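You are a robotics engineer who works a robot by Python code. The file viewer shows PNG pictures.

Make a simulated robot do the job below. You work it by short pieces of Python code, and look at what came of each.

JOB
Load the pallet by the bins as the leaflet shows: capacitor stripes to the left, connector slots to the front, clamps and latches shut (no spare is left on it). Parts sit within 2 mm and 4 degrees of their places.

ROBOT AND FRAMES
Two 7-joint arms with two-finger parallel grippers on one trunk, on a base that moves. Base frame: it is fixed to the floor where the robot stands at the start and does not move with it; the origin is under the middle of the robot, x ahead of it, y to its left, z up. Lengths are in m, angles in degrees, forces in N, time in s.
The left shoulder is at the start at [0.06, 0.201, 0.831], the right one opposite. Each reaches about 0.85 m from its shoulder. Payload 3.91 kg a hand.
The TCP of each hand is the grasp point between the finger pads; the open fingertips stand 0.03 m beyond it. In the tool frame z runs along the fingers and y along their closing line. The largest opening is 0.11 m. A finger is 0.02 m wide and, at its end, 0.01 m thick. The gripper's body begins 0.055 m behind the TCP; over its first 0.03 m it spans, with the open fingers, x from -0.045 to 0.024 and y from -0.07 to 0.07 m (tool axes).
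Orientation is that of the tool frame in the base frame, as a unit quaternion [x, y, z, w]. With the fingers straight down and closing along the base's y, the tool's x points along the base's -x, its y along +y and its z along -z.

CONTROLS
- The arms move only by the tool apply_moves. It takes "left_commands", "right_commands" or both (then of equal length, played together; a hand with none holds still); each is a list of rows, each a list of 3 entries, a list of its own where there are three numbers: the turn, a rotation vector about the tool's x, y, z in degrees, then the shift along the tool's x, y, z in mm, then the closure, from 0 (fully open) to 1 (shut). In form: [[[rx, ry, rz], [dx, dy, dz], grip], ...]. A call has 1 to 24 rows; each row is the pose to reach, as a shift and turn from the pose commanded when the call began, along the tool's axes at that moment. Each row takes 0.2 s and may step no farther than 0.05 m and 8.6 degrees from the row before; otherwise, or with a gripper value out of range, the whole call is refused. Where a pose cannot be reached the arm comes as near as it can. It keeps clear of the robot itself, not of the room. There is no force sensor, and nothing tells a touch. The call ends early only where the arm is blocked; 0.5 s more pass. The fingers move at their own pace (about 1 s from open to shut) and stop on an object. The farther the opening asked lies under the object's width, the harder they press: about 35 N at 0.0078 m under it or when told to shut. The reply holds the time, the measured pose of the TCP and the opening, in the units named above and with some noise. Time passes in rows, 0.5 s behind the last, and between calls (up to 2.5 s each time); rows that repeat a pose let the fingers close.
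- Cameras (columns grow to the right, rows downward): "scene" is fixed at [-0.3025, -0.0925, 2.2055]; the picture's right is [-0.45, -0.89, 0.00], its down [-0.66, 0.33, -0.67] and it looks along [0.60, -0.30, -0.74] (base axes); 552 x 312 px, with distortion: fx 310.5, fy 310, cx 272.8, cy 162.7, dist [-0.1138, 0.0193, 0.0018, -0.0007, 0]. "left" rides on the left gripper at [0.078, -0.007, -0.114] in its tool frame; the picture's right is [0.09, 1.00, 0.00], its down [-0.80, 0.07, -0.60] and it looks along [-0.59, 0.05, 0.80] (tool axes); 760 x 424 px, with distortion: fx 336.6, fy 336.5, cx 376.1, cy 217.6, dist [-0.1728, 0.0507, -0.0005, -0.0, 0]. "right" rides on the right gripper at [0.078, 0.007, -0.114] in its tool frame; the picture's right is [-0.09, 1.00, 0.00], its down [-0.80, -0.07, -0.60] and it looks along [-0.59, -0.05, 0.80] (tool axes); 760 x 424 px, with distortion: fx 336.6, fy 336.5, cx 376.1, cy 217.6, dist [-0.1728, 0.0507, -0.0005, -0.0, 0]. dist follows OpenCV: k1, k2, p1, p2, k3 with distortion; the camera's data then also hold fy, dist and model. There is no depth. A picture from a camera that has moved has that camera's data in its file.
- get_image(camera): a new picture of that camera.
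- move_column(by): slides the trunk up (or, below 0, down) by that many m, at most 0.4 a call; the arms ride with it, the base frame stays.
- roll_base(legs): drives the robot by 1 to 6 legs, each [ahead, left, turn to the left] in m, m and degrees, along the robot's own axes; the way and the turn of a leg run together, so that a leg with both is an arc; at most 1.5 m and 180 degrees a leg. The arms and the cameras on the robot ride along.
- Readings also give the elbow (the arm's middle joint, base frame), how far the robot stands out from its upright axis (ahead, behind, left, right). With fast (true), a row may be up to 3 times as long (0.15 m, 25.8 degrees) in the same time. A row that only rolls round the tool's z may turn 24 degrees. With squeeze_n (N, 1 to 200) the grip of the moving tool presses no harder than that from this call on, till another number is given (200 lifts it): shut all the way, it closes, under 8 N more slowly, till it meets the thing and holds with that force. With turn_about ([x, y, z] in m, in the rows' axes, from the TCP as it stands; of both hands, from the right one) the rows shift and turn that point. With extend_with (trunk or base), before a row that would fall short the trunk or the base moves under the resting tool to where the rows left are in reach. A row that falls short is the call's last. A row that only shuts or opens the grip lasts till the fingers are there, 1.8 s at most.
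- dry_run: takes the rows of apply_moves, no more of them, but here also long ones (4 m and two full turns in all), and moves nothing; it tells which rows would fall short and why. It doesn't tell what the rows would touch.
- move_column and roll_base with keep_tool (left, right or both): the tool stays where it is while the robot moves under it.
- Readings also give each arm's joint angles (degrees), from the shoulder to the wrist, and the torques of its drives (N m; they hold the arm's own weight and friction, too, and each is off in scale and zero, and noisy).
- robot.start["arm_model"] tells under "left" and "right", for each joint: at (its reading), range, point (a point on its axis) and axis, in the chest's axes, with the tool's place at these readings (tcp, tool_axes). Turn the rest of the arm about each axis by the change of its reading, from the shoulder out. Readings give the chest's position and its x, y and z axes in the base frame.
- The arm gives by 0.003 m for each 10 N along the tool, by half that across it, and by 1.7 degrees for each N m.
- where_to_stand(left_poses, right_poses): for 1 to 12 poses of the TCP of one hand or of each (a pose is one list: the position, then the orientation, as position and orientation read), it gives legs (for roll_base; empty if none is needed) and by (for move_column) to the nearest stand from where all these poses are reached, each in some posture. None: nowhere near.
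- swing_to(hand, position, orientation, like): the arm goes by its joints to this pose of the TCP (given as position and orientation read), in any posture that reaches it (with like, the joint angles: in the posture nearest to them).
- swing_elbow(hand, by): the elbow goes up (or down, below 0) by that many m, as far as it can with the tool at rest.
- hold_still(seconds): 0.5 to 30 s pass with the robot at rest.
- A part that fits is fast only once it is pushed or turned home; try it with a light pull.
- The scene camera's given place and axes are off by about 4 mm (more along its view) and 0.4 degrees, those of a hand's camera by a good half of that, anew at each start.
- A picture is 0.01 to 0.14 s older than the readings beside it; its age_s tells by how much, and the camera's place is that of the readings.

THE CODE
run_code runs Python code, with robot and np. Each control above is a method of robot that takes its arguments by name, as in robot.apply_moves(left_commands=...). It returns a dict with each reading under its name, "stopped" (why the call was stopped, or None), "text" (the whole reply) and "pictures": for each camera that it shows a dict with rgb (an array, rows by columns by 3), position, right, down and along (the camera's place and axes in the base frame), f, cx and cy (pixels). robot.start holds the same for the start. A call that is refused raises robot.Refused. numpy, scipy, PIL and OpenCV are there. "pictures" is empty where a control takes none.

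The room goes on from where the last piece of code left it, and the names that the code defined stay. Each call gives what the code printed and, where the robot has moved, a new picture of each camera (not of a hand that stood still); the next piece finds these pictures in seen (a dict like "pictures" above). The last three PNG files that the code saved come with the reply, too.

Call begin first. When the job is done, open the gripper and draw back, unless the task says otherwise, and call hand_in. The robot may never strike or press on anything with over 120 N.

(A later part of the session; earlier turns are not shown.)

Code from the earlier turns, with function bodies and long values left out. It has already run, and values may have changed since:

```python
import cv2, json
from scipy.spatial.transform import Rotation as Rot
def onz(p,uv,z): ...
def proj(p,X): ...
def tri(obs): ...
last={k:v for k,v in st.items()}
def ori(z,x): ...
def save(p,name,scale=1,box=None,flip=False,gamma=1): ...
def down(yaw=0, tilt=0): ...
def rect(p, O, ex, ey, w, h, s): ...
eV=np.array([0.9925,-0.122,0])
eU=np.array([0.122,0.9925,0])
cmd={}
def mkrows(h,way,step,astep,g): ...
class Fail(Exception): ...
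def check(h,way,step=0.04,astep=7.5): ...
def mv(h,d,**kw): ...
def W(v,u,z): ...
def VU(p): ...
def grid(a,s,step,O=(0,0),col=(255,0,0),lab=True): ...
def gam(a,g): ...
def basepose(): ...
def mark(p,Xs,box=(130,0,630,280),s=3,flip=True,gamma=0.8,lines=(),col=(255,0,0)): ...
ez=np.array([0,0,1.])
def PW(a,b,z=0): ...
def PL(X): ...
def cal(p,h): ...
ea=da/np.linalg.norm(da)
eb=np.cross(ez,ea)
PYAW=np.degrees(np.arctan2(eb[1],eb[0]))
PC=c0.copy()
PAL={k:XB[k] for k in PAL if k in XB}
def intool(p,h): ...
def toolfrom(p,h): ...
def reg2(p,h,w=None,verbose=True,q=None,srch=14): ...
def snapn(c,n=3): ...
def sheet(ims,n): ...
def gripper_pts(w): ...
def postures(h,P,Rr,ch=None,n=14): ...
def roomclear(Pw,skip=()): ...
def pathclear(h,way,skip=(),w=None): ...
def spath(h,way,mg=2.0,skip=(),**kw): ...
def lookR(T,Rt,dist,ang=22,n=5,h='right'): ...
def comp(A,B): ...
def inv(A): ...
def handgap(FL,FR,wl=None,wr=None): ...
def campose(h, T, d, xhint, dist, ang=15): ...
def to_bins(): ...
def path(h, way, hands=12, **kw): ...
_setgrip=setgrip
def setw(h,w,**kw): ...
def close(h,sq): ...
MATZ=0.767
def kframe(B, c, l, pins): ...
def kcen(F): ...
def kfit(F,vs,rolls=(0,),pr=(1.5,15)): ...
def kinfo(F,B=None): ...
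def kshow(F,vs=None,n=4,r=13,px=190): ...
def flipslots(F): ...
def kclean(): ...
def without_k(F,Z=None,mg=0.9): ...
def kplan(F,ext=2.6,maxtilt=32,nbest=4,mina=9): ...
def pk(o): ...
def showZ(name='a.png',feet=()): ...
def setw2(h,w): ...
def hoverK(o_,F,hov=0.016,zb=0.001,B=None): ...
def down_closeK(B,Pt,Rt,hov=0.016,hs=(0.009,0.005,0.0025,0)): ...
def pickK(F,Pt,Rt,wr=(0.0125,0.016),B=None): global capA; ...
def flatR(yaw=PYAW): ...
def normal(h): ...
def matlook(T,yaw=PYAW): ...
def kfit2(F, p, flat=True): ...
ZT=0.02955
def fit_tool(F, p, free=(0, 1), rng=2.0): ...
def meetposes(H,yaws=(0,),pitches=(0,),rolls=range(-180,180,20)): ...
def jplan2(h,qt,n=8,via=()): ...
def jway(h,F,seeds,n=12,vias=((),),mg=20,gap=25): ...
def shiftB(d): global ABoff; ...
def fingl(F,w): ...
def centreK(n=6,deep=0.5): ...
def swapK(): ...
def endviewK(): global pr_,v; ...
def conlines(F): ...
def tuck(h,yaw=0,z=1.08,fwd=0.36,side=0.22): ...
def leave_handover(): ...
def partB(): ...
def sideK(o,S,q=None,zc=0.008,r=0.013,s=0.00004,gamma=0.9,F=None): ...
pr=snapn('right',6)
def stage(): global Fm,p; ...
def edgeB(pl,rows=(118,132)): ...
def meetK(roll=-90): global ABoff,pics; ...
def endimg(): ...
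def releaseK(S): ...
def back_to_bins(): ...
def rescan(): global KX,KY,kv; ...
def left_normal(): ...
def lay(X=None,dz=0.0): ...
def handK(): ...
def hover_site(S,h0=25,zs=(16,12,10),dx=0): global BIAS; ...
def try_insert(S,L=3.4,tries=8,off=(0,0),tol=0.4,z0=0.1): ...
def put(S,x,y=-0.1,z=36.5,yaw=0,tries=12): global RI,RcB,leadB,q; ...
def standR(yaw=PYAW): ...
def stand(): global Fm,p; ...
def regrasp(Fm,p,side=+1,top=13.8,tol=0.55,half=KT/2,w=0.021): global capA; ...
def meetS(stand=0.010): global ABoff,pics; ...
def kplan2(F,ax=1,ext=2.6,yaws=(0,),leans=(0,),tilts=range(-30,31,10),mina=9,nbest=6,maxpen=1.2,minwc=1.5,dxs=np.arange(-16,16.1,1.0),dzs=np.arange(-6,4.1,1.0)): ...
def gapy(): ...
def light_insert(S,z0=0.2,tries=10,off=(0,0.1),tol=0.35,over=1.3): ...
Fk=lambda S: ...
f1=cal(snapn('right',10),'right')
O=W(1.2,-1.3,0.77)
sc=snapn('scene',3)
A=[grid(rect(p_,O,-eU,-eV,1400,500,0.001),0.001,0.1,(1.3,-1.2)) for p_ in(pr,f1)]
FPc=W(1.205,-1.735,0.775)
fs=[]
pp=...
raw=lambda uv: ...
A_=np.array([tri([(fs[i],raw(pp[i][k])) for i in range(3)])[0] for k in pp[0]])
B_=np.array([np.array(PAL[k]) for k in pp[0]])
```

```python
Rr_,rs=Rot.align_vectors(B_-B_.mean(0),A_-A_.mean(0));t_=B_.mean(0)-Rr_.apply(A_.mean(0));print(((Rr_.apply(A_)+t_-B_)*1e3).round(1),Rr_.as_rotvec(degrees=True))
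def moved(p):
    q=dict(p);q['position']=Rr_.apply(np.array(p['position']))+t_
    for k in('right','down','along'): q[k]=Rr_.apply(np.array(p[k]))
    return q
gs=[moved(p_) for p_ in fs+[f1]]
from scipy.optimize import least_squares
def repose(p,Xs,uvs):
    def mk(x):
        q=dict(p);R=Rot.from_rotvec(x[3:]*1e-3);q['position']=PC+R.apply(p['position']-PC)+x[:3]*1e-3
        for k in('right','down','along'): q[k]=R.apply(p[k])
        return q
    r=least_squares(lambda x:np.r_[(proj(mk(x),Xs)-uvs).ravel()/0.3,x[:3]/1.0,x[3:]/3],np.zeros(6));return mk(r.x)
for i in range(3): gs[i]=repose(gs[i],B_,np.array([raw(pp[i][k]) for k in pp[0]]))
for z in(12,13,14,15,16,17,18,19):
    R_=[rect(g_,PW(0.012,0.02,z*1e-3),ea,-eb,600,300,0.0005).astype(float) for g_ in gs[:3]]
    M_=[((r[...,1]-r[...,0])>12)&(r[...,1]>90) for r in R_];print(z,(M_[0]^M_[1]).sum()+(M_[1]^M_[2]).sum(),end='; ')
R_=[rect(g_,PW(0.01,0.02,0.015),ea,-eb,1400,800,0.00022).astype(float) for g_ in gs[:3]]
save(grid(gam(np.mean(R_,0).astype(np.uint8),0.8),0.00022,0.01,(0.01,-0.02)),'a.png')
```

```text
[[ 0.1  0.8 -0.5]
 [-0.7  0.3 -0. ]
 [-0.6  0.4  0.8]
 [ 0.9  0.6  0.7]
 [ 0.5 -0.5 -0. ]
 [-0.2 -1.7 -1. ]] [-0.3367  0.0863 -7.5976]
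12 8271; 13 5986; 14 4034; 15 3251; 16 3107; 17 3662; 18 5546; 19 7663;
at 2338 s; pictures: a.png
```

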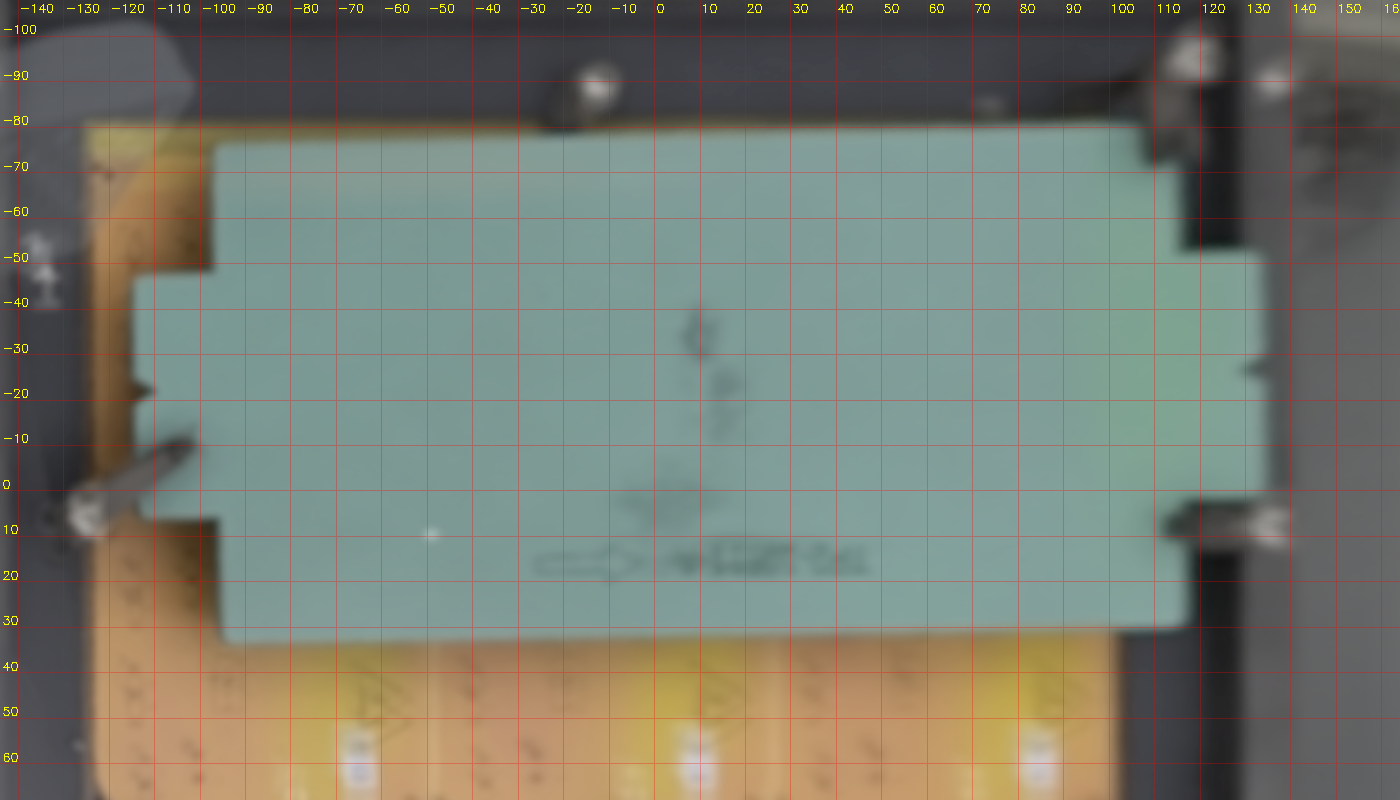

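```python
CVREF=gs
Tb=PW(0.125,0.03,0.008);bs=[]
setw('right',0.11)
for yaw,tilt in((0,0),(40,5),(90,0),(-40,5)):
    try:
        bs.append(reg2(lookR(Tb,down(PYAW+yaw,tilt),0.215,ang=20,n=6),'right'))
    except Fail as e: print(str(e)[:200])
save(np.hstack([cv2.resize(gam(rect(b_,PW(0.125,0.04,0.012),ea,-eb,330,900,0.00015),0.55),None,fx=1,fy=1) for b_ in bs]),'a.png')
```

```text
reg2 right 98 [ 0.3  1.1 -2.8 -3.7  4.9  1.2] 0.14
reg2 right 88 [-0.3  2.2 -3.  -6.   0.7  1. ] 0.11
reg2 right 47 [-2.9  1.3 -1.9 -3.5 -3.4 -0.5] 0.14
reg2 right 29 [-0.9 -0.2 -4.4 -4.7  0.2  1.6] 0.17
at 2349 s; pictures: scene, right, a.png
```

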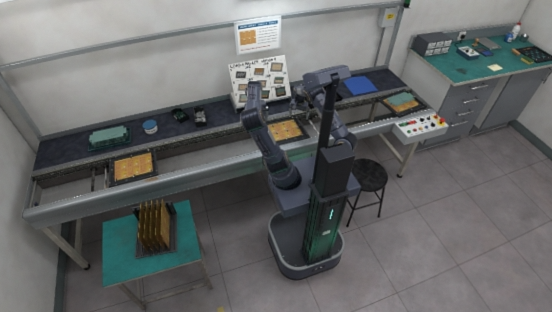

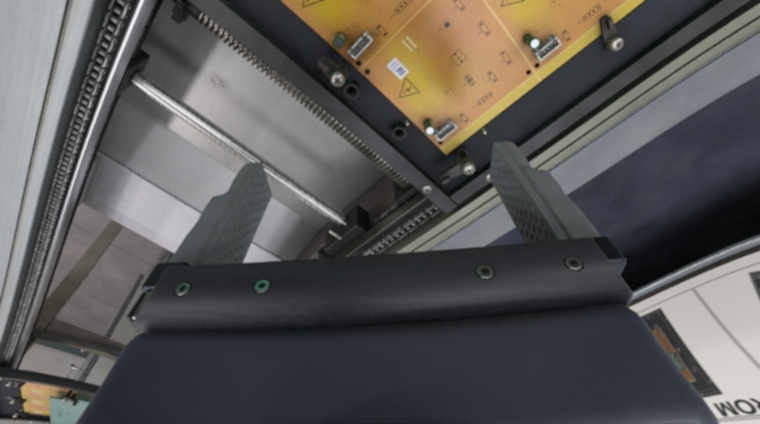

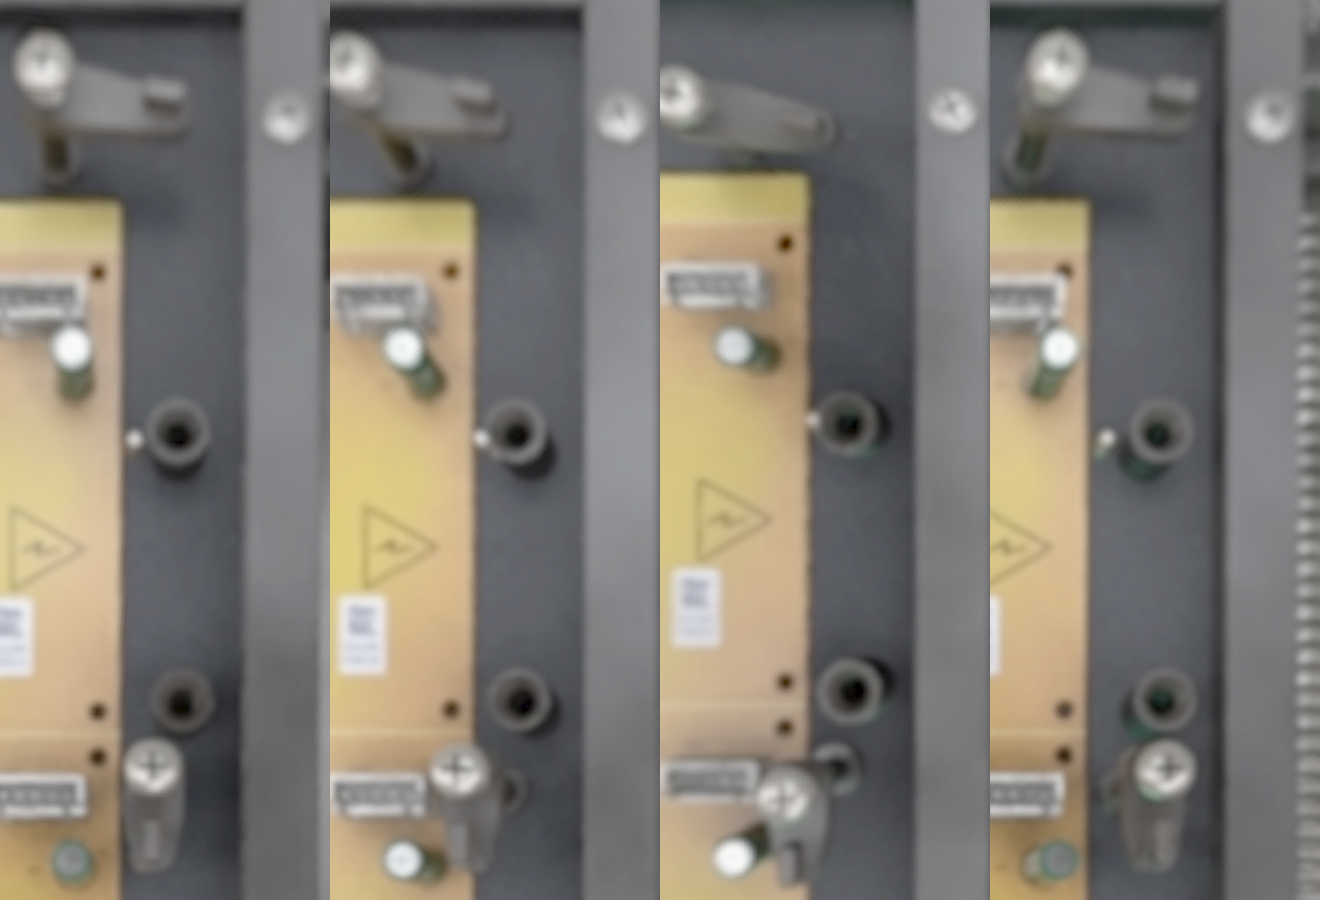

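```python
def rp(i,px):
    X=PW(0.125+(px[0]-330*i-164.5)*0.00015,0.04-(px[1]-449.5)*0.00015,0.012);return (bs[i],proj(bs[i],[X])[0])
BUSH=[]
for pts in([(178,432),(515,431),(848,424),(1161,431)],[(183,702),(520,701),(850,692),(1164,701)],[(44,65),(348,65),(674,95),(1058,65)],[(153,768),(458,769),(783,797),(1166,768)],[(165,95),(473,95),(808,126),(1173,92)],[(151,838),(463,838),(793,861),(1160,838)]):
    X,r=tri([rp(i,p_) for i,p_ in enumerate(pts)]);print((PL(X)*1e3).round(1),r);BUSH.append(X)
BUSH=BUSH[:2]
mv('right',[0,0,0.06]);tuck('right');tuck('left');to_bins()
print(VU(basepose()[0]),basepose()[1],last['chest position'],{k:v for k,v in last.items() if 'stand' in k or 'out' in k})
```

```text
[127.1  44.2   8.5] [[-0.1, 0.0], [-0.0, -0.1], [-0.2, 0.3], [-0.2, -0.1]]
[127.7   3.1   8.2] [[0.2, 0.1], [0.1, 0.1], [0.0, -0.2], [-0.1, 0.0]]
[107.9  89.5  23.4] [[0.1, 0.0], [-0.0, -0.1], [0.1, -0.1], [0.1, 0.1]]
[123.3  -9.8  23.1] [[0.3, 0.3], [0.0, -0.0], [0.1, -0.2], [-0.1, -0.0]]
[125.1  86.7  21.2] [[-0.1, -0.2], [-0.3, -0.5], [-0.9, 1.4], [-0.8, -0.2]]
[123.2 -19.4  20.4] [[-0.2, 0.2], [-0.0, -0.4], [-0.3, 0.5], [-0.1, -0.1]]
[ 1.0327 -0.3575  0.    ] -6.7 [0.9818, -0.4848, 1.1303] {'stands out': [0.408, 0.287, 0.387, 0.378], 'left hand out of reach, approached as far as the arm can': 'row 6 (row 6: joint 4 at its end (1 is at the shoulder); short by 0.007 m and 0.0 degrees)', "left joints allow a turn about the tool's z of": [190.0, -150.0], 'right hand out of reach, approached as far as the arm can': 'row 10 (row 10: joint 4 at its end (1 is at the shoulder); short by 0.007 m and 1.0 degrees)', "right joints allow a turn about the tool's z of": [240.0, -180.0]}
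at 2363 s; pictures: scene, right, left
```

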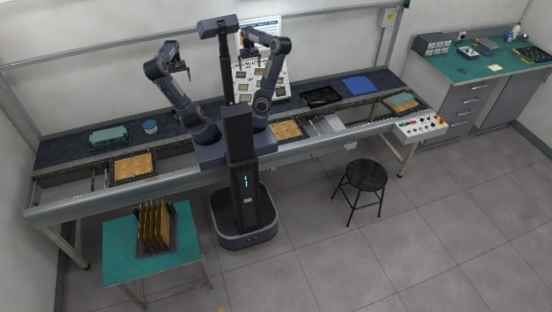

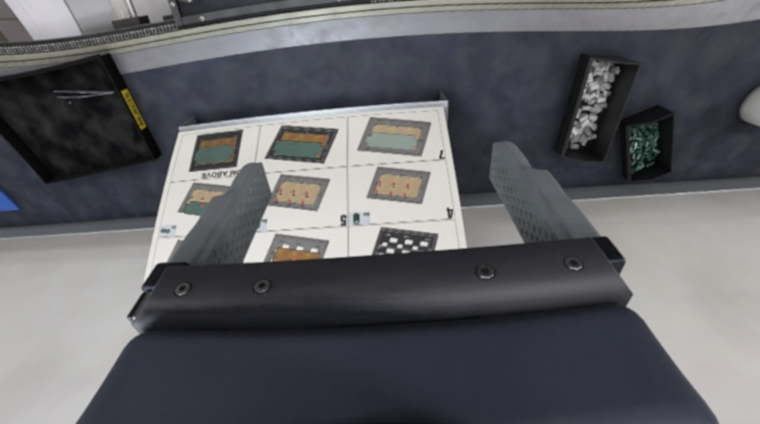

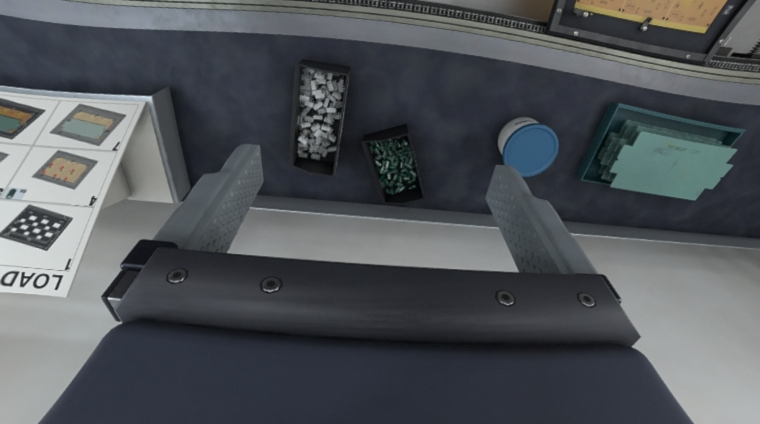

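```python
pl=cal(snapn('left',3),'left')
for uv in[(641,131),(730,149),(696,199),(610,187)]: print(VU(onz(pl,uv,0.83)).round(3))
SC=W(1.47,0.38,0.82)
for (hu,hv),el,dist in(((0.0,1),75,0.33),((0.7,0.7),70,0.33),((0.7,0.7),58,0.33),((1,0.0),60,0.33),((0.5,0.85),45,0.33),((0.3,0.95),25,0.33)):
  for up in(1,-1):
    hd=(eU*hu+eV*hv);hd/=np.linalg.norm(hd);d=hd*np.cos(np.radians(el))-ez*np.sin(np.radians(el));E=campose('left',SC,d,ez*up,dist,19);ps=postures('left',*E)
    print((hu,hv),el,up,VU(E[0]).round(3),[(m_,np.round(q_).astype(int).tolist()) for m_,q_ in ps[:2]])
```

```text
[1.45  0.307 0.83 ]
[1.459 0.501 0.83 ]
[1.565 0.512 0.83 ]
[1.56  0.303 0.83 ]
(0.0, 1) 75 1 [1.383 0.372 1.003] [(53, [56, 40, -28, 60, 52, 62, 83]), (51, [78, 38, 15, 60, 19, 53, 98])]
(0.0, 1) 75 -1 [1.453 0.388 1.022] []
(0.7, 0.7) 70 1 [1.403 0.302 0.995] [(55, [28, 28, -39, 97, -101, -16, -85]), (55, [42, 25, -19, 97, 60, 8, 108])]
(0.7, 0.7) 70 -1 [1.44  0.362 1.02 ] [(26, [47, 52, -21, 28, 6, 83, -13]), (26, [54, 52, 6, 28, -17, 84, -7])]
(0.7, 0.7) 58 1 [1.379 0.278 0.97 ] [(41, [11, 49, -72, 111, -45, -47, -121]), (30, [99, 34, 49, 111, 21, -24, 121])]
(0.7, 0.7) 58 -1 [1.411 0.333 1.008] [(63, [40, 36, -26, 65, 10, 52, -19]), (63, [57, 34, 4, 65, -14, 52, -5])]
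(1, 0.0) 60 1 [1.478 0.249 0.975] [(63, [15, 42, -27, 89, -79, 39, -58]), (63, [-1, 52, -54, 89, -53, 24, -70])]
(1, 0.0) 60 -1 [1.462 0.312 1.011] [(54, [34, 42, -25, 56, -3, 61, 42]), (52, [45, 40, 0, 56, -24, 63, 51])]
(0.5, 0.85) 45 1 [1.33  0.288 0.935] [(39, [77, 35, -1, 109, 125, 51, 12]), (31, [32, 59, -67, 109, -39, -84, -136])]
(0.5, 0.85) 45 -1 [1.366 0.329 0.987] [(69, [51, 28, -18, 83, 29, 33, -58]), (56, [24, 44, -68, 83, -108, -52, 100])]
(0.3, 0.95) 25 1 [1.285 0.313 0.871] [(34, [95, 59, 7, 86, 101, 75, 13]), (16, [68, 65, -34, 86, -53, -99, -156])]
(0.3, 0.95) 25 -1 [1.31  0.338 0.937] [(63, [61, 37, -28, 89, -93, -51, 52]), (44, [64, 36, -23, 89, 85, 49, -128])]
at 2363 s; pictures: none, as the robot has not moved
```

```python
SC=W(1.505,0.40,0.83);ss=[]
for (hu,hv),el,dist in(((0.7,0.7),56,0.33),((1,0.0),56,0.33),((0.7,0.7),66,0.36),((0.4,0.92),50,0.33),((0.3,0.95),28,0.31)):
    hd=(eU*hu+eV*hv);hd/=np.linalg.norm(hd);d=hd*np.cos(np.radians(el))-ez*np.sin(np.radians(el));E=campose('left',SC,d,-ez,dist,20)
    low=(E[0]+E[1].apply(gripper_pts(110))*1e-3)[:,2].min();t=check('left',[E]);print(VU(E[0]).round(3),round(low,3),t[:80])
    if 'every row' in t and low>0.88: spath('left',[E]);ss.append(cal(snapn('left',6),'left'))
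save(sheet([mark(p_,[],box=(180,0,580,250),s=1.75,gamma=0.8) for p_ in ss],2),'a.png')
```

```text
[1.44  0.347 1.014] 0.982 every row is in reach
[1.497 0.317 1.014] 0.982 every row is in reach
[1.455 0.362 1.053] 1.022 every row is in reach
[1.408 0.367 1.004] 0.973 every row is in reach
[1.367 0.365 0.944] 0.915 every row is in reach
at 2373 s; pictures: scene, left, a.png
```

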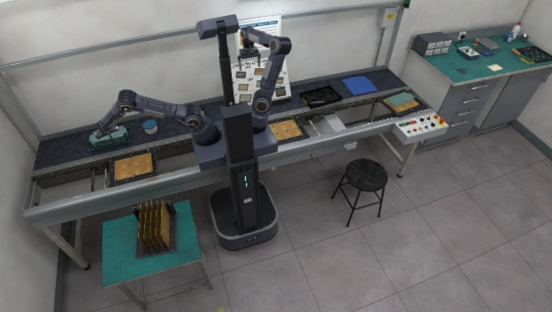

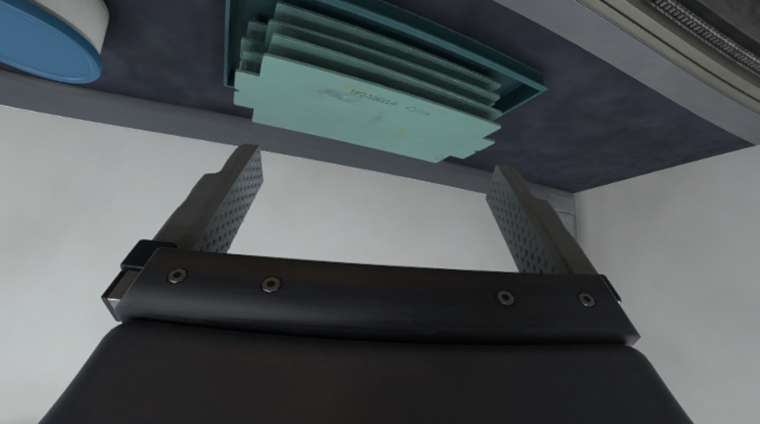

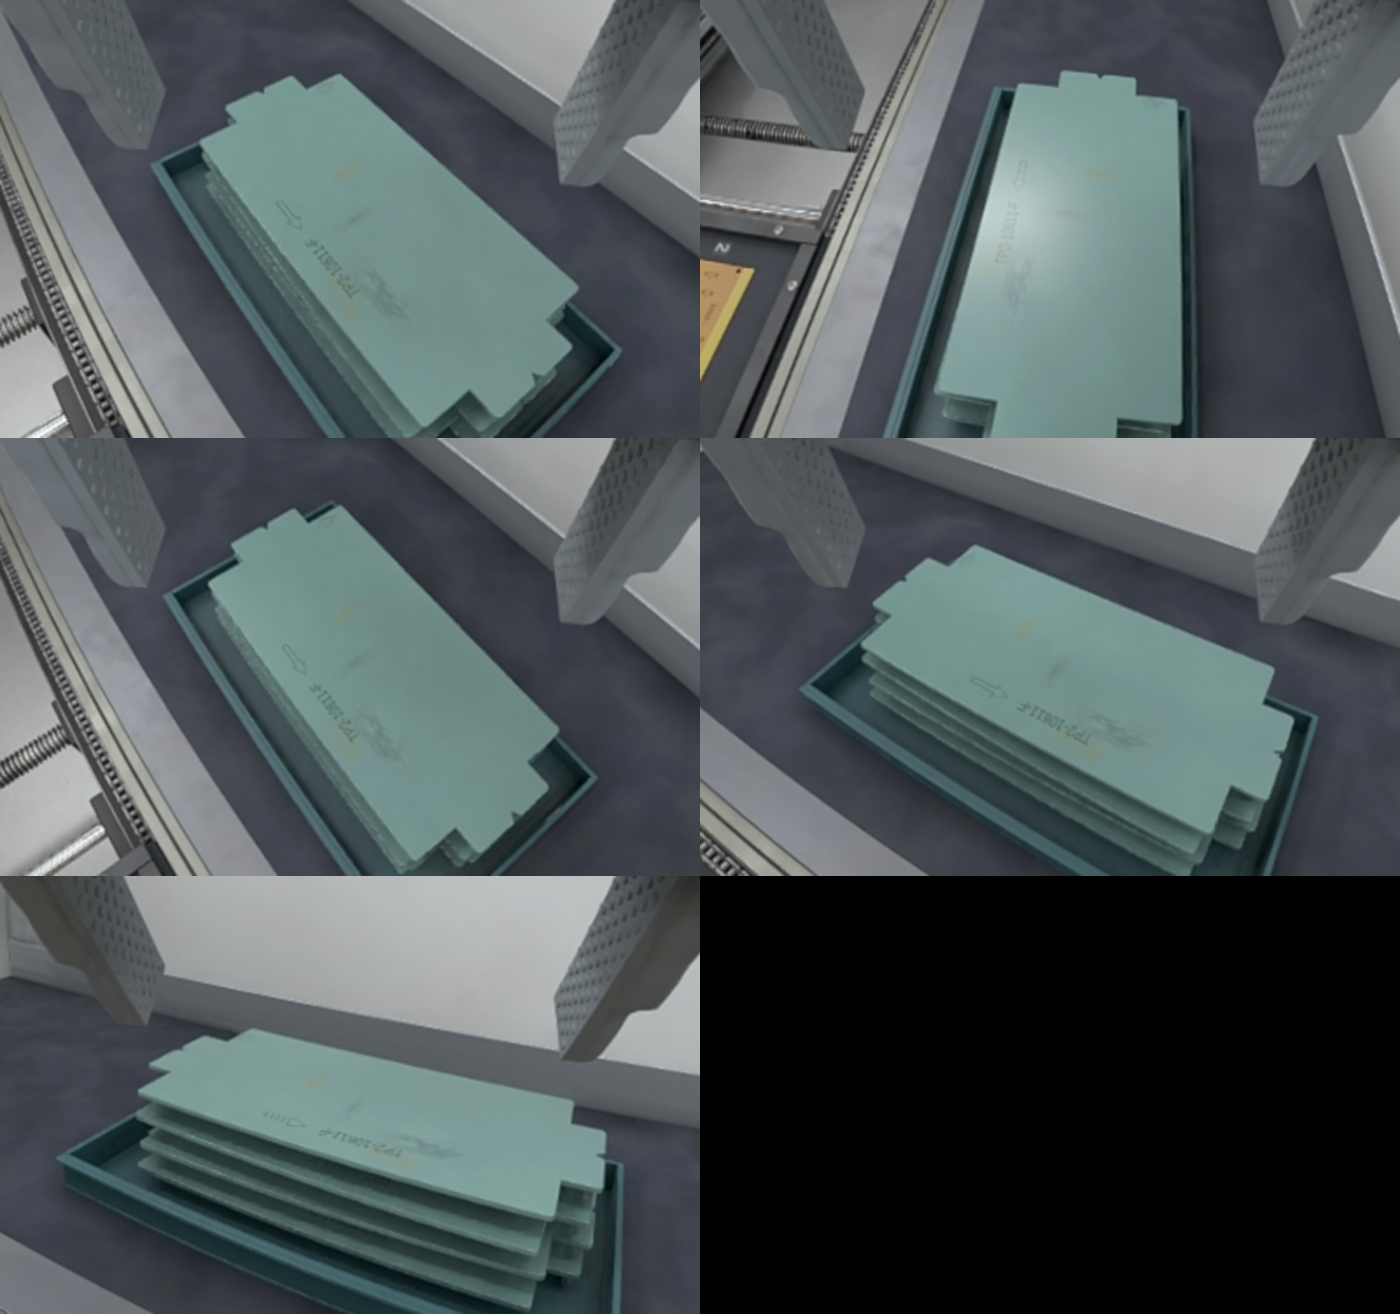

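```python
rw=lambda X,Y:(580-(X+0.5)/1.75-0.5,250-(Y+0.5)/1.75-0.5)
obs={'BL':[(0,(341,73)),(1,(1178-700,99)),(2,(341,505-438)),(3,(975-700,544-438)),(4,(250,1029-876))],
     'BR':[(0,(579,288)),(1,(1182-700,425)),(2,(560,727-438)),(3,(1275-700,667-438)),(4,(573,1100-876))],
     'FR':[(0,(421,430)),(1,(938-700,389)),(2,(412,862-438)),(3,(1209-700,832-438)),(4,(556,1218-876))],
     'FL':[(0,(200,146)),(1,(1017-700,84)),(2,(208,583-438)),(3,(861-700,645-438)),(4,(137,1091-876))]}
CC={}
for k,L in obs.items():
    X,r=tri([(ss[i],rw(*p_)) for i,p_ in L]);CC[k]=X;print(k,VU(X).round(4),r)
c0=np.mean(list(CC.values()),0);ex=(CC['BR']+CC['FR']-CC['BL']-CC['FL']);ey=(CC['BL']+CC['BR']-CC['FL']-CC['FR']);print(np.linalg.norm(ex)/2,np.linalg.norm(ey)/2,ex/np.linalg.norm(ex),ey/np.linalg.norm(ey))
ex[2]=0;ex/=np.linalg.norm(ex);ey=np.cross(ez,ex)
save(np.vstack([grid(gam(rect(ss[i],c0,ex,-ey,1400,680,0.0002),0.9),0.0002,0.01,(0,0)) for i in(2,3)]),'a.png')
```

```text
BL [1.569  0.5138 0.8294] [[-0.3, -0.2], [0.6, -0.7], [-0.4, 0.7], [0.9, -0.1], [-0.4, 0.2]]
BR [1.5602 0.3042 0.8303] [[-1.0, 1.0], [0.3, 0.2], [-0.5, -1.1], [1.4, -0.2], [-0.1, -0.1]]
FR [1.4499 0.3084 0.8308] [[-1.8, 1.7], [2.1, -0.6], [-1.2, -0.0], [1.1, -1.3], [1.7, 0.3]]
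FL [1.4578 0.5153 0.8305] [[-0.7, 1.8], [0.6, -0.5], [-0.3, -0.8], [0.7, -0.1], [0.1, -0.4]]
0.20842057647112827 0.11084153296718972 [-0.1616 -0.9869  0.0028] [ 0.989  -0.1475 -0.0074]
at 2373 s; pictures: a.png
```

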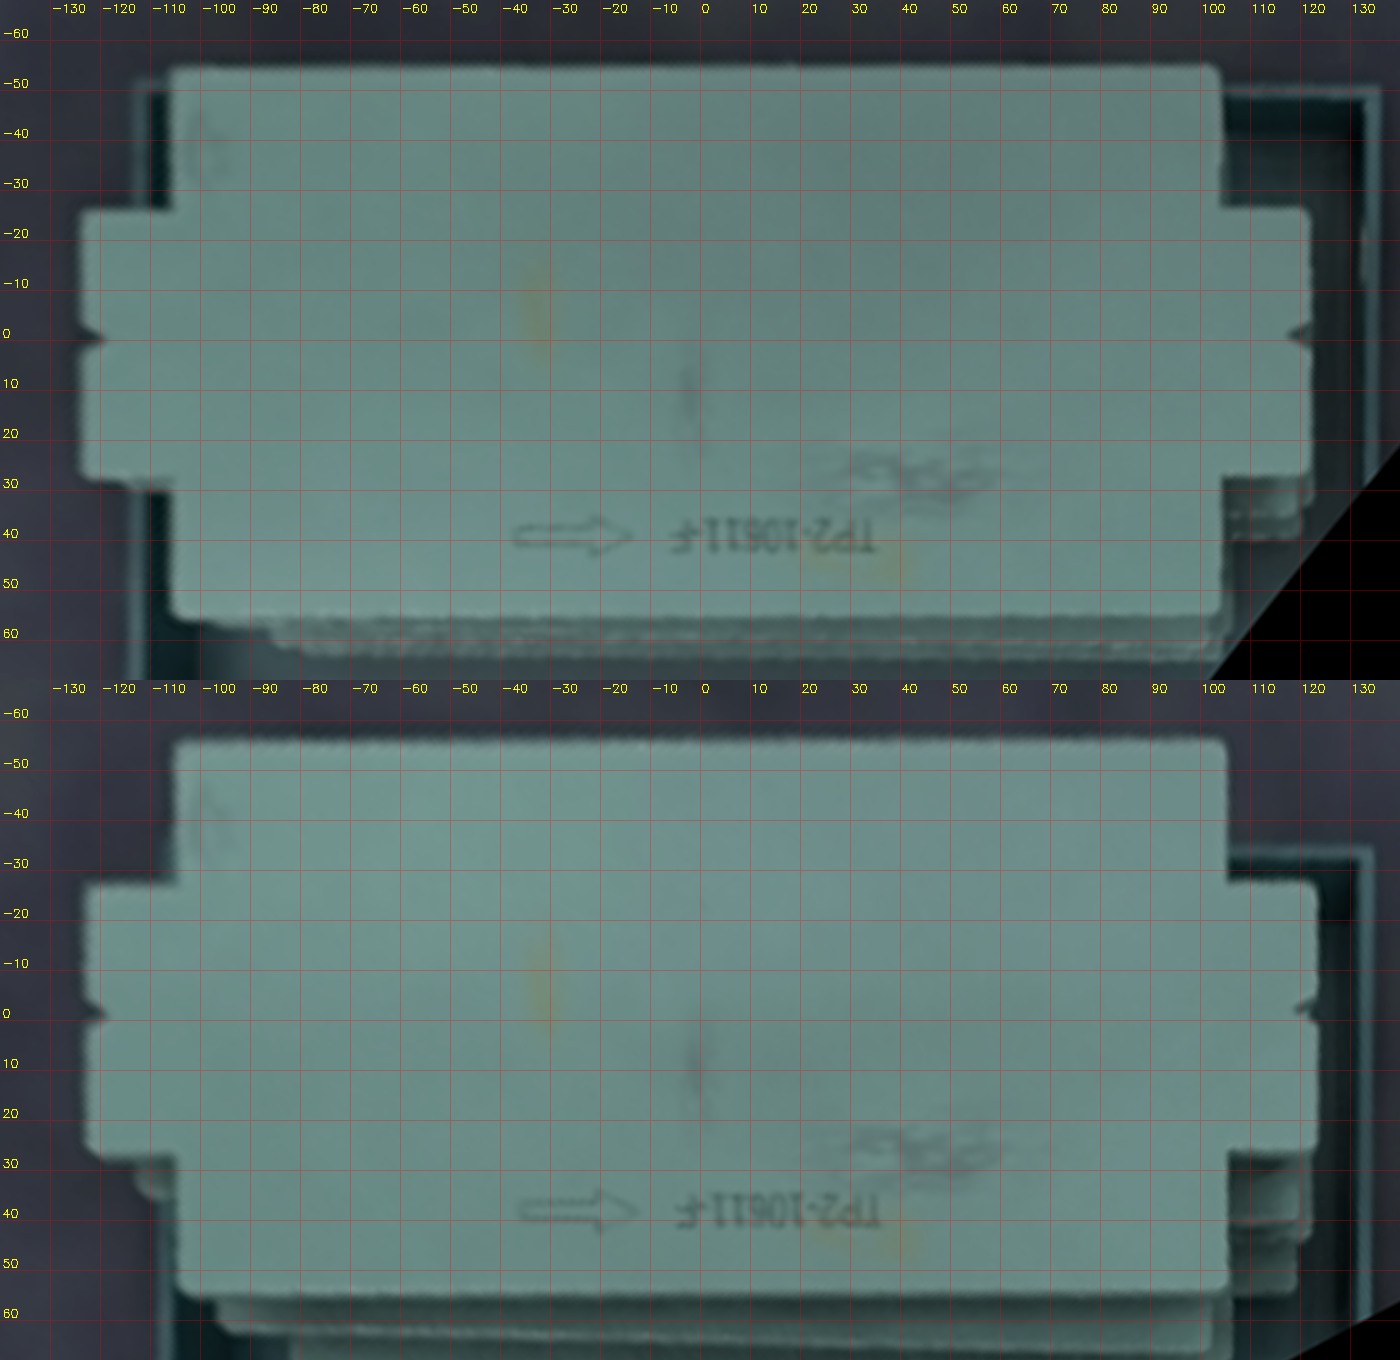

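```python
CVS=(c0+ex*0.0003+ey*0.0001,ori(ez,ex))
def eargrip(Fc,side,flip=1,lean=0,depth=6.0,xo=117.3):
    # side: +1 right ear, -1 left ear; flip +1: camera toward the cover's middle; lean>0: wrist outward
    x=Fc[1].apply([1,0,0])*side;n=Fc[1].apply([0,0,1]);a=np.radians(lean);z=-n*np.cos(a)-x*np.sin(a);xt=(-x*np.cos(a)+n*np.sin(a))*flip
    tip=Fc[0]+x*xo*1e-3-n*depth*1e-3;return tip-z*ZT,ori(z,xt)
print(ZT,last['chest position'],last['trunk travel left (down, up)'])
for side in(1,-1):
  for lean in(0,10,20):
    for fl in(1,-1):
        E=eargrip(CVS,side,fl,lean);print(side,lean,fl,[(m_,np.round(q_).astype(int).tolist()) for m_,q_ in postures('left',*E)[:2]])
CVM=(W(1.522,-0.372,MATZ+0.012),ori(ez,-eV))
for side,fl,lean in((1,1,10),(1,-1,10),(-1,1,0)):
    E=eargrip(CVM,side,fl,lean);print('mat',side,fl,[(m_,np.round(q_).astype(int).tolist()) for m_,q_ in postures('left',*E)[:2]],{k:round(v) for k,v in roomclear(E[0]+E[1].apply(gripper_pts(70))*1e-3).items()})
```

```text
0.02955 [0.9815, -0.4827, 1.1302] [-0.575, 0.015]
1 0 1 [(35, [52, 64, 15, 37, -30, 66, -130]), (35, [29, 79, -81, 37, -112, -75, 22])]
1 0 -1 [(35, [37, 67, -33, 37, 19, 65, 34]), (35, [50, 64, 8, 37, -23, 65, 48])]
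1 10 1 [(49, [48, 59, 7, 51, -34, 52, -121]), (49, [62, 65, 45, 51, 109, -64, 70])]
1 10 -1 [(49, [28, 65, -44, 51, 23, 50, 34]), (49, [47, 59, 5, 51, -32, 52, 59])]
1 20 1 [(59, [40, 56, -6, 61, -38, 40, -110]), (57, [57, 59, 31, 61, 107, -54, 83])]
1 20 -1 [(59, [43, 56, 1, 61, -45, 42, 74]), (59, [32, 57, -21, 61, -20, 37, 61])]
-1 0 1 []
-1 0 -1 []
-1 10 1 []
-1 10 -1 []
-1 20 1 []
-1 20 -1 []
mat 1 1 [(41, [-24, 70, 6, 111, -92, 28, -64]), (41, [-48, 72, -20, 111, -41, 4, -100])] {'wall': 216, 'jar': 404, 'leaflet': 69, 'table': 5, 'CB': 178, 'KB': 70}
mat 1 -1 [(41, [-5, 75, 27, 111, 79, -48, -67]), (41, [-52, 74, -24, 111, 28, 4, 14])] {'wall': 246, 'jar': 404, 'leaflet': 69, 'table': 5, 'CB': 178, 'KB': 70}
mat -1 1 [(31, [-15, 87, 3, 45, -26, 57, 32]), (29, [-27, 89, -28, 45, 12, 55, 17])] {'wall': 26, 'jar': 406, 'leaflet': 54, 'table': 7, 'CB': 189, 'KB': 50}
at 2373 s; pictures: none, as the robot has not moved
```

```python
OUT=np.array([(-105,-55),(105,-55),(105,-27),(123,-27),(123,27),(105,27),(105,55),(-105,55),(-105,27),(-123,27),(-123,-27),(-105,-27),(-105,-55)],float)
def covlines(F,z=0):
    L=[]
    for a,b in zip(OUT[:-1],OUT[1:]):
        n=max(2,int(np.linalg.norm(b-a)/8));L.append(F[0]+F[1].apply(np.c_[np.linspace(a,b,n),np.full(n,z)]*1e-3))
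    return L
E=eargrip(CVS,1,-1,8,depth=7.5);up=-E[1].apply([0,0,1])
setw('left',0.072,squeeze_n=40)
jway('left',(E[0]+[0,0,0.09],E[1]),[[47,59,5,51,-32,52,59]])
spath('left',[(E[0]+[0,0,0.025],E[1])],step=0.02)
pl=cal(snapn('left',6),'left')
save(mark(pl,[],box=(240,60,520,260),s=4.5,gamma=0.8,lines=covlines(CVS)+fingl(toolfrom(pl,'left'),pl['w'])),'a.png');print(np.round(last['left_joint angles']))
```

```text
[ 31.  60. -35.  51.  13.  53.  37.]
at 2379 s; pictures: scene, left, a.png
```

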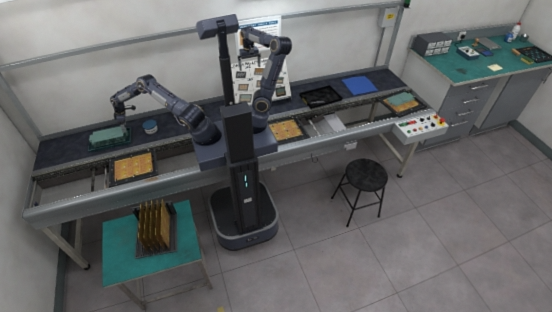

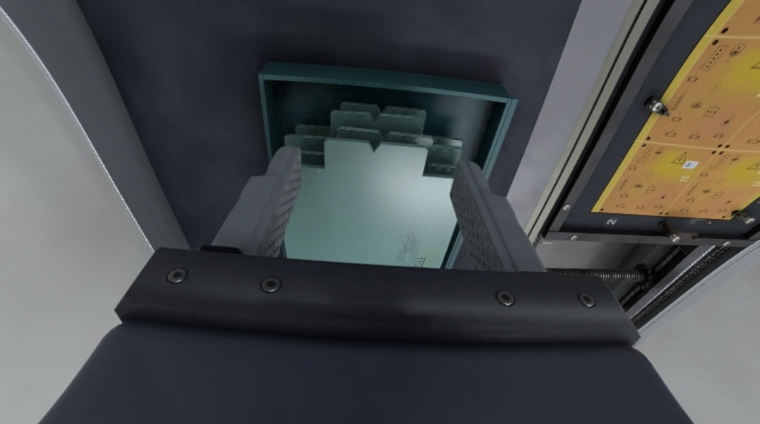

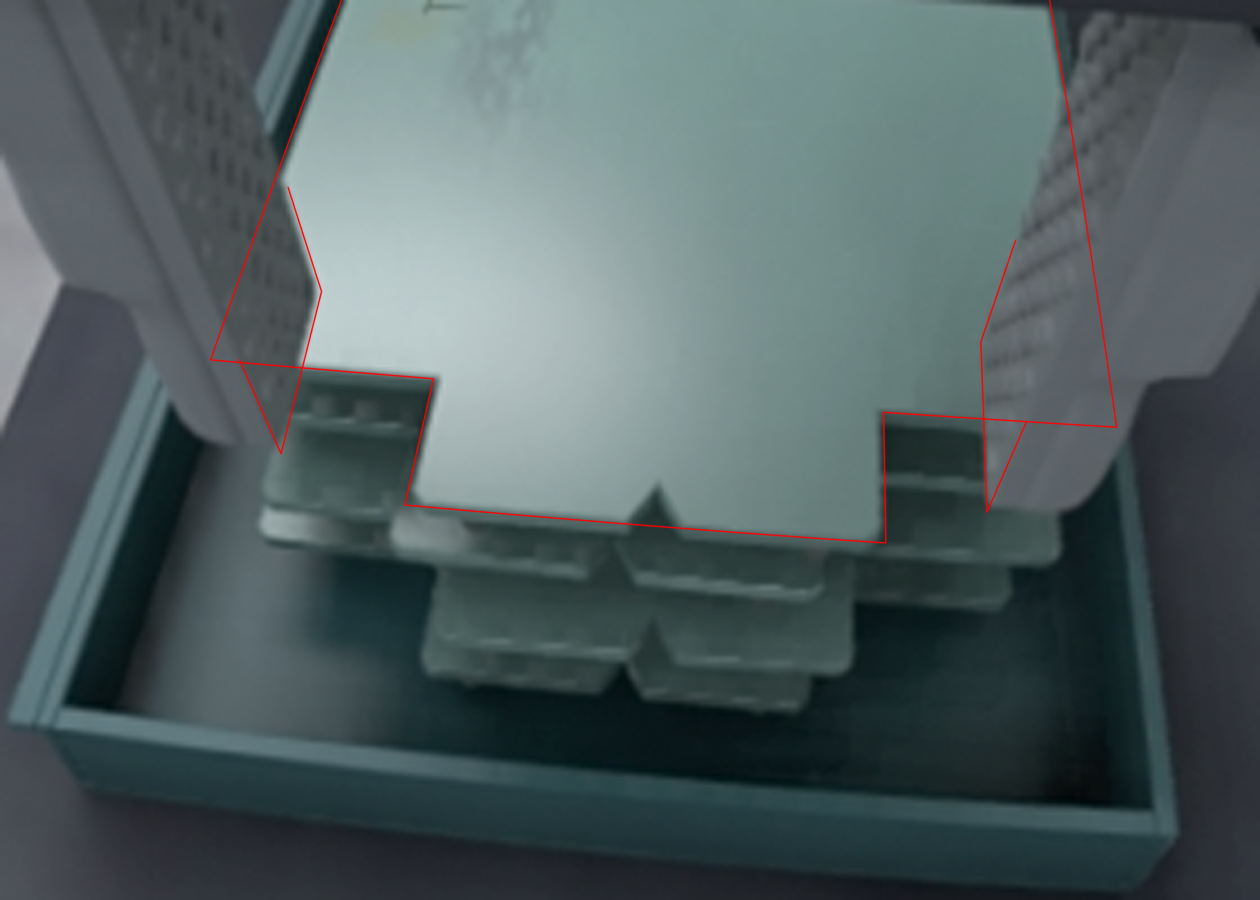

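```python
dP=cmd['left'][0]-toolfrom(pl,'left')[0];print(dP*1e3)
path('left',[(E[0]+dP+[0,0,0.010],E[1]),(E[0]+dP,E[1])],step=0.004,free=False)
pl=cal(snapn('left',6),'left');print((toolfrom(pl,'left')[0]-E[0])*1e3)
save(mark(pl,[],box=(260,90,500,240),s=4.5,gamma=0.8,lines=covlines(CVS)+fingl(toolfrom(pl,'left'),pl['w'])),'a.png')
```

```text
[0.8594 0.2089 1.0331]
[1.183  0.6338 1.0088]
at 2381 s; pictures: scene, left, a.png
```

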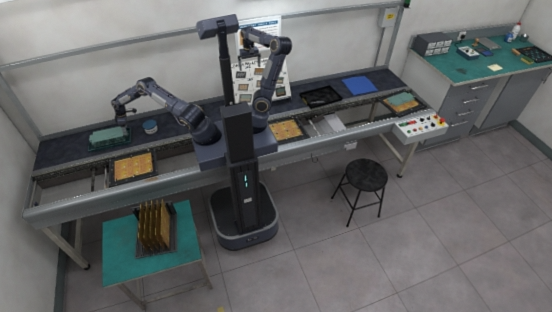

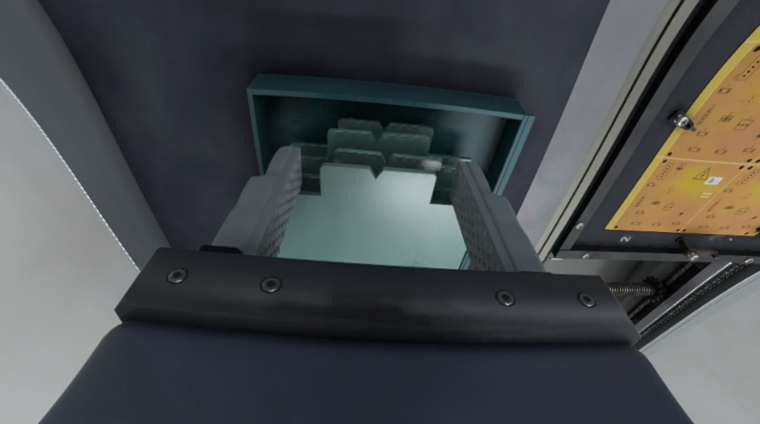

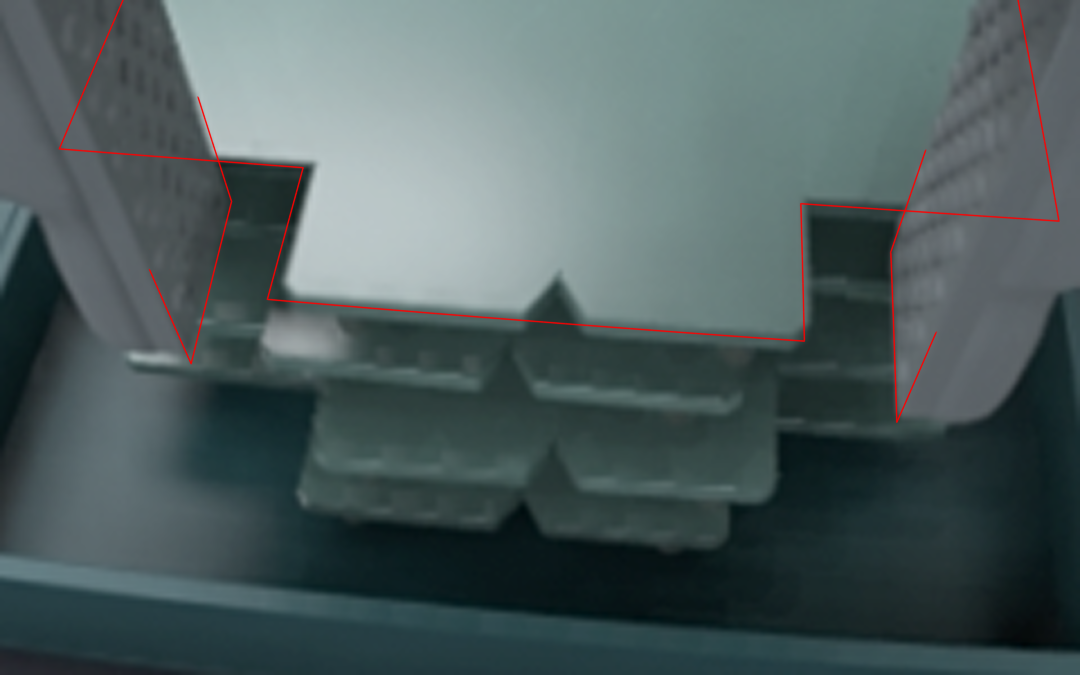

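```python
mv('left',[0,0,-0.001],free=False)
print(_setgrip('left',w=0.059,squeeze_n=60));print(close('left',60))
pl=cal(snapn('left',6),'left');covA=comp(inv(toolfrom(pl,'left')),CVS);covA=(covA[0]*[1,0,1],covA[1]);print(covA[0]*1e3,covA[1].as_matrix().round(3))
A=mark(intool(pl,'left'),[],box=(260,120,500,270),s=3.5,gamma=0.8,lines=covlines(covA))
mv('left',[0,0,0.012],step=0.002,free=False);mv('left',[0,0,0.018],step=0.004,free=False)
pl2=cal(snapn('left',6),'left');print(pl2['w'])
save(np.hstack([A,mark(intool(pl2,'left'),[],box=(260,120,500,270),s=3.5,gamma=0.8,lines=covlines(covA))]),'a.png')
sc=snapn('scene',5);save(sc,'b.png',scale=7,box=(60,85,170,165))
```

```text
0.0589
0.0528
[-116.766     0.       38.3738] [[ 0.991 -0.001 -0.136]
 [-0.001 -1.     0.002]
 [-0.136 -0.002 -0.991]]
0.0528
at 2388 s; pictures: scene, left, a.png, b.png
```

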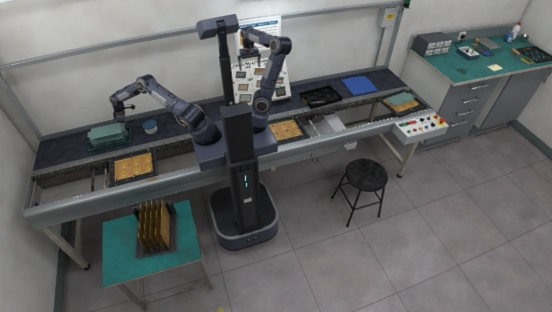

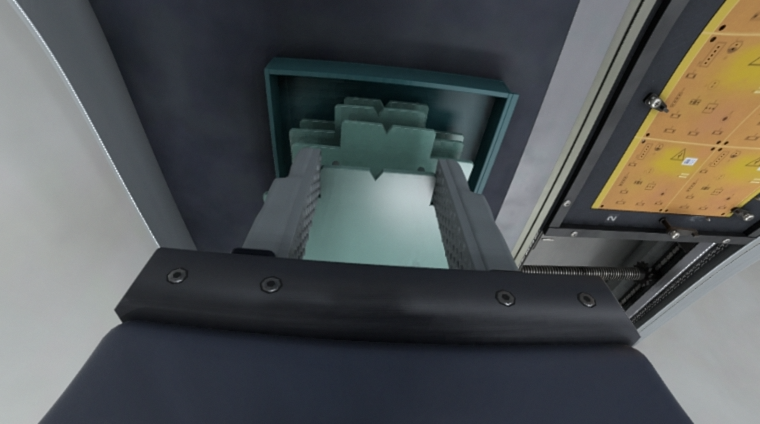

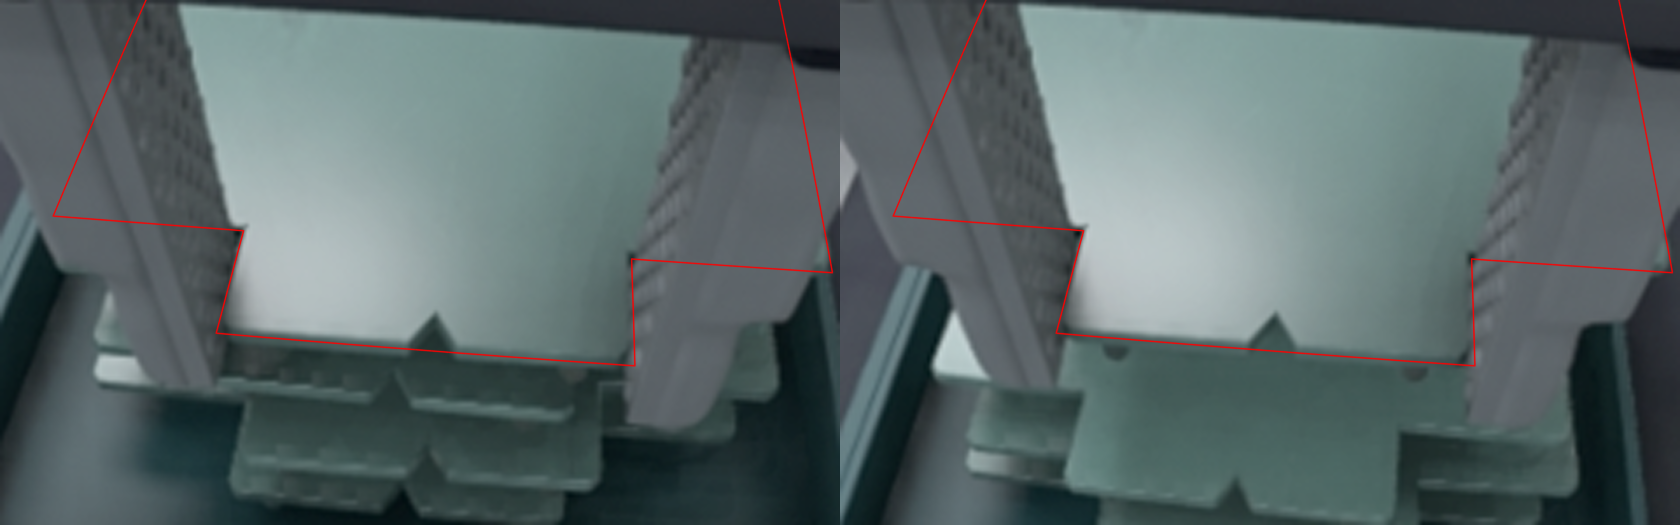

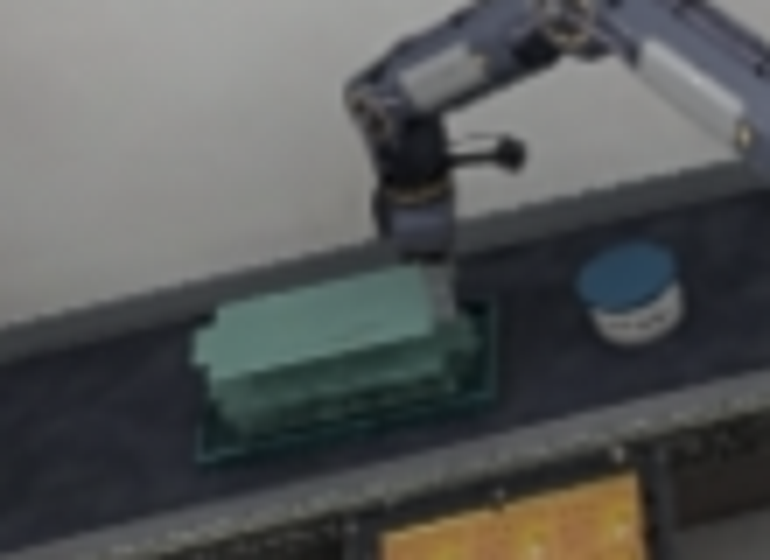

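```python
CP=np.vstack([np.c_[np.vstack([np.linspace(a,b,6) for a,b in zip(OUT[:-1],OUT[1:])]),np.full(72,z)] for z in(0,-16)])*1e-3
def covclear(h,way,cA,skip=()):
    best={}
    for P,Rr in mkrows(h,way,0.01,3,0):
        F=comp((P,Rr),cA)
        for k,v in roomclear(F[0]+F[1].apply(CP),skip).items(): best[k]=min(best.get(k,1e9),v)
    return {k:round(v) for k,v in best.items()}
def toolfor(Fc,cA): return comp(Fc,inv(cA))
def covat(grip_vu,z,ang,side=1):
    # cover whose gripped ear is at (v,u), its +x axis at angle ang (deg, from eV toward eU)
    x=np.cos(np.radians(ang))*eV+np.sin(np.radians(ang))*eU;return (W(*grip_vu,z)-side*0.1173*x,ori(ez,x))
mv('left',[0,0,0.06],step=0.01)
way=[toolfor(covat(g_,0.925,a_),covA) for g_,a_ in(((1.42,0.15),-92),((1.405,-0.02),-95),((1.405,-0.08),-135),((1.405,-0.15),-180),((1.405,-0.372),-180))]
print(covclear('left',way,covA),{k:round(v) for k,v in pathclear('left',way).items()},check('left',way),min(handgap(E_,cmd['right']) for E_ in way))
```

```text
{'wall': 68, 'jar': 84, 'leaflet': 53, 'table': 138, 'CB': 99, 'KB': 92} {'wall': 160, 'jar': 94, 'leaflet': 107, 'table': 145, 'CB': 129, 'KB': 101} every row is in reach 102.61566356674922
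at 2389 s; pictures: scene, left
```

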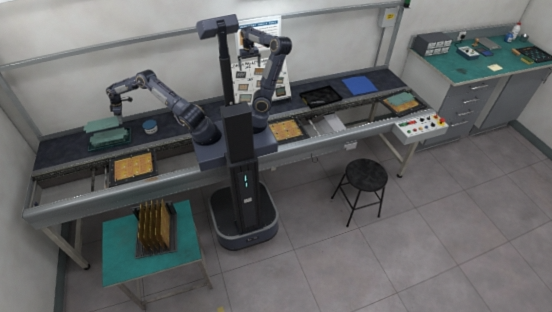

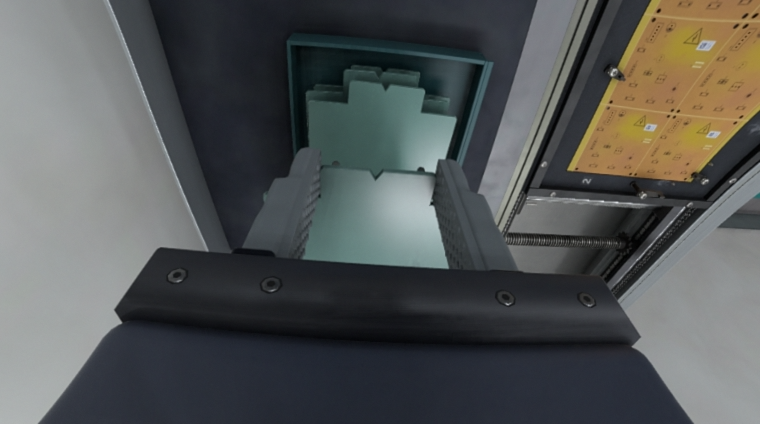

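```python
path('left',way,step=0.02,astep=4)
pl3=cal(snapn('left',6),'left');print(pl3['w'],np.round(last['left_joint angles']))
save(np.hstack([mark(intool(p_,'left'),[],box=(260,120,500,270),s=3.5,gamma=0.8,lines=covlines(covA)) for p_ in(pl2,pl3)]),'a.png')
pr=cal(snapn('right',6),'right');Fc=comp(toolfrom(pl3,'left'),covA)
save(mark(pr,[],box=(440,0,760,240),s=3.5,gamma=0.8,lines=covlines(Fc)),'b.png')
```

```text
0.0528 [-54.  48. -23. 115.  -9.  26.  45.]
at 2402 s; pictures: scene, left, a.png, b.png
```

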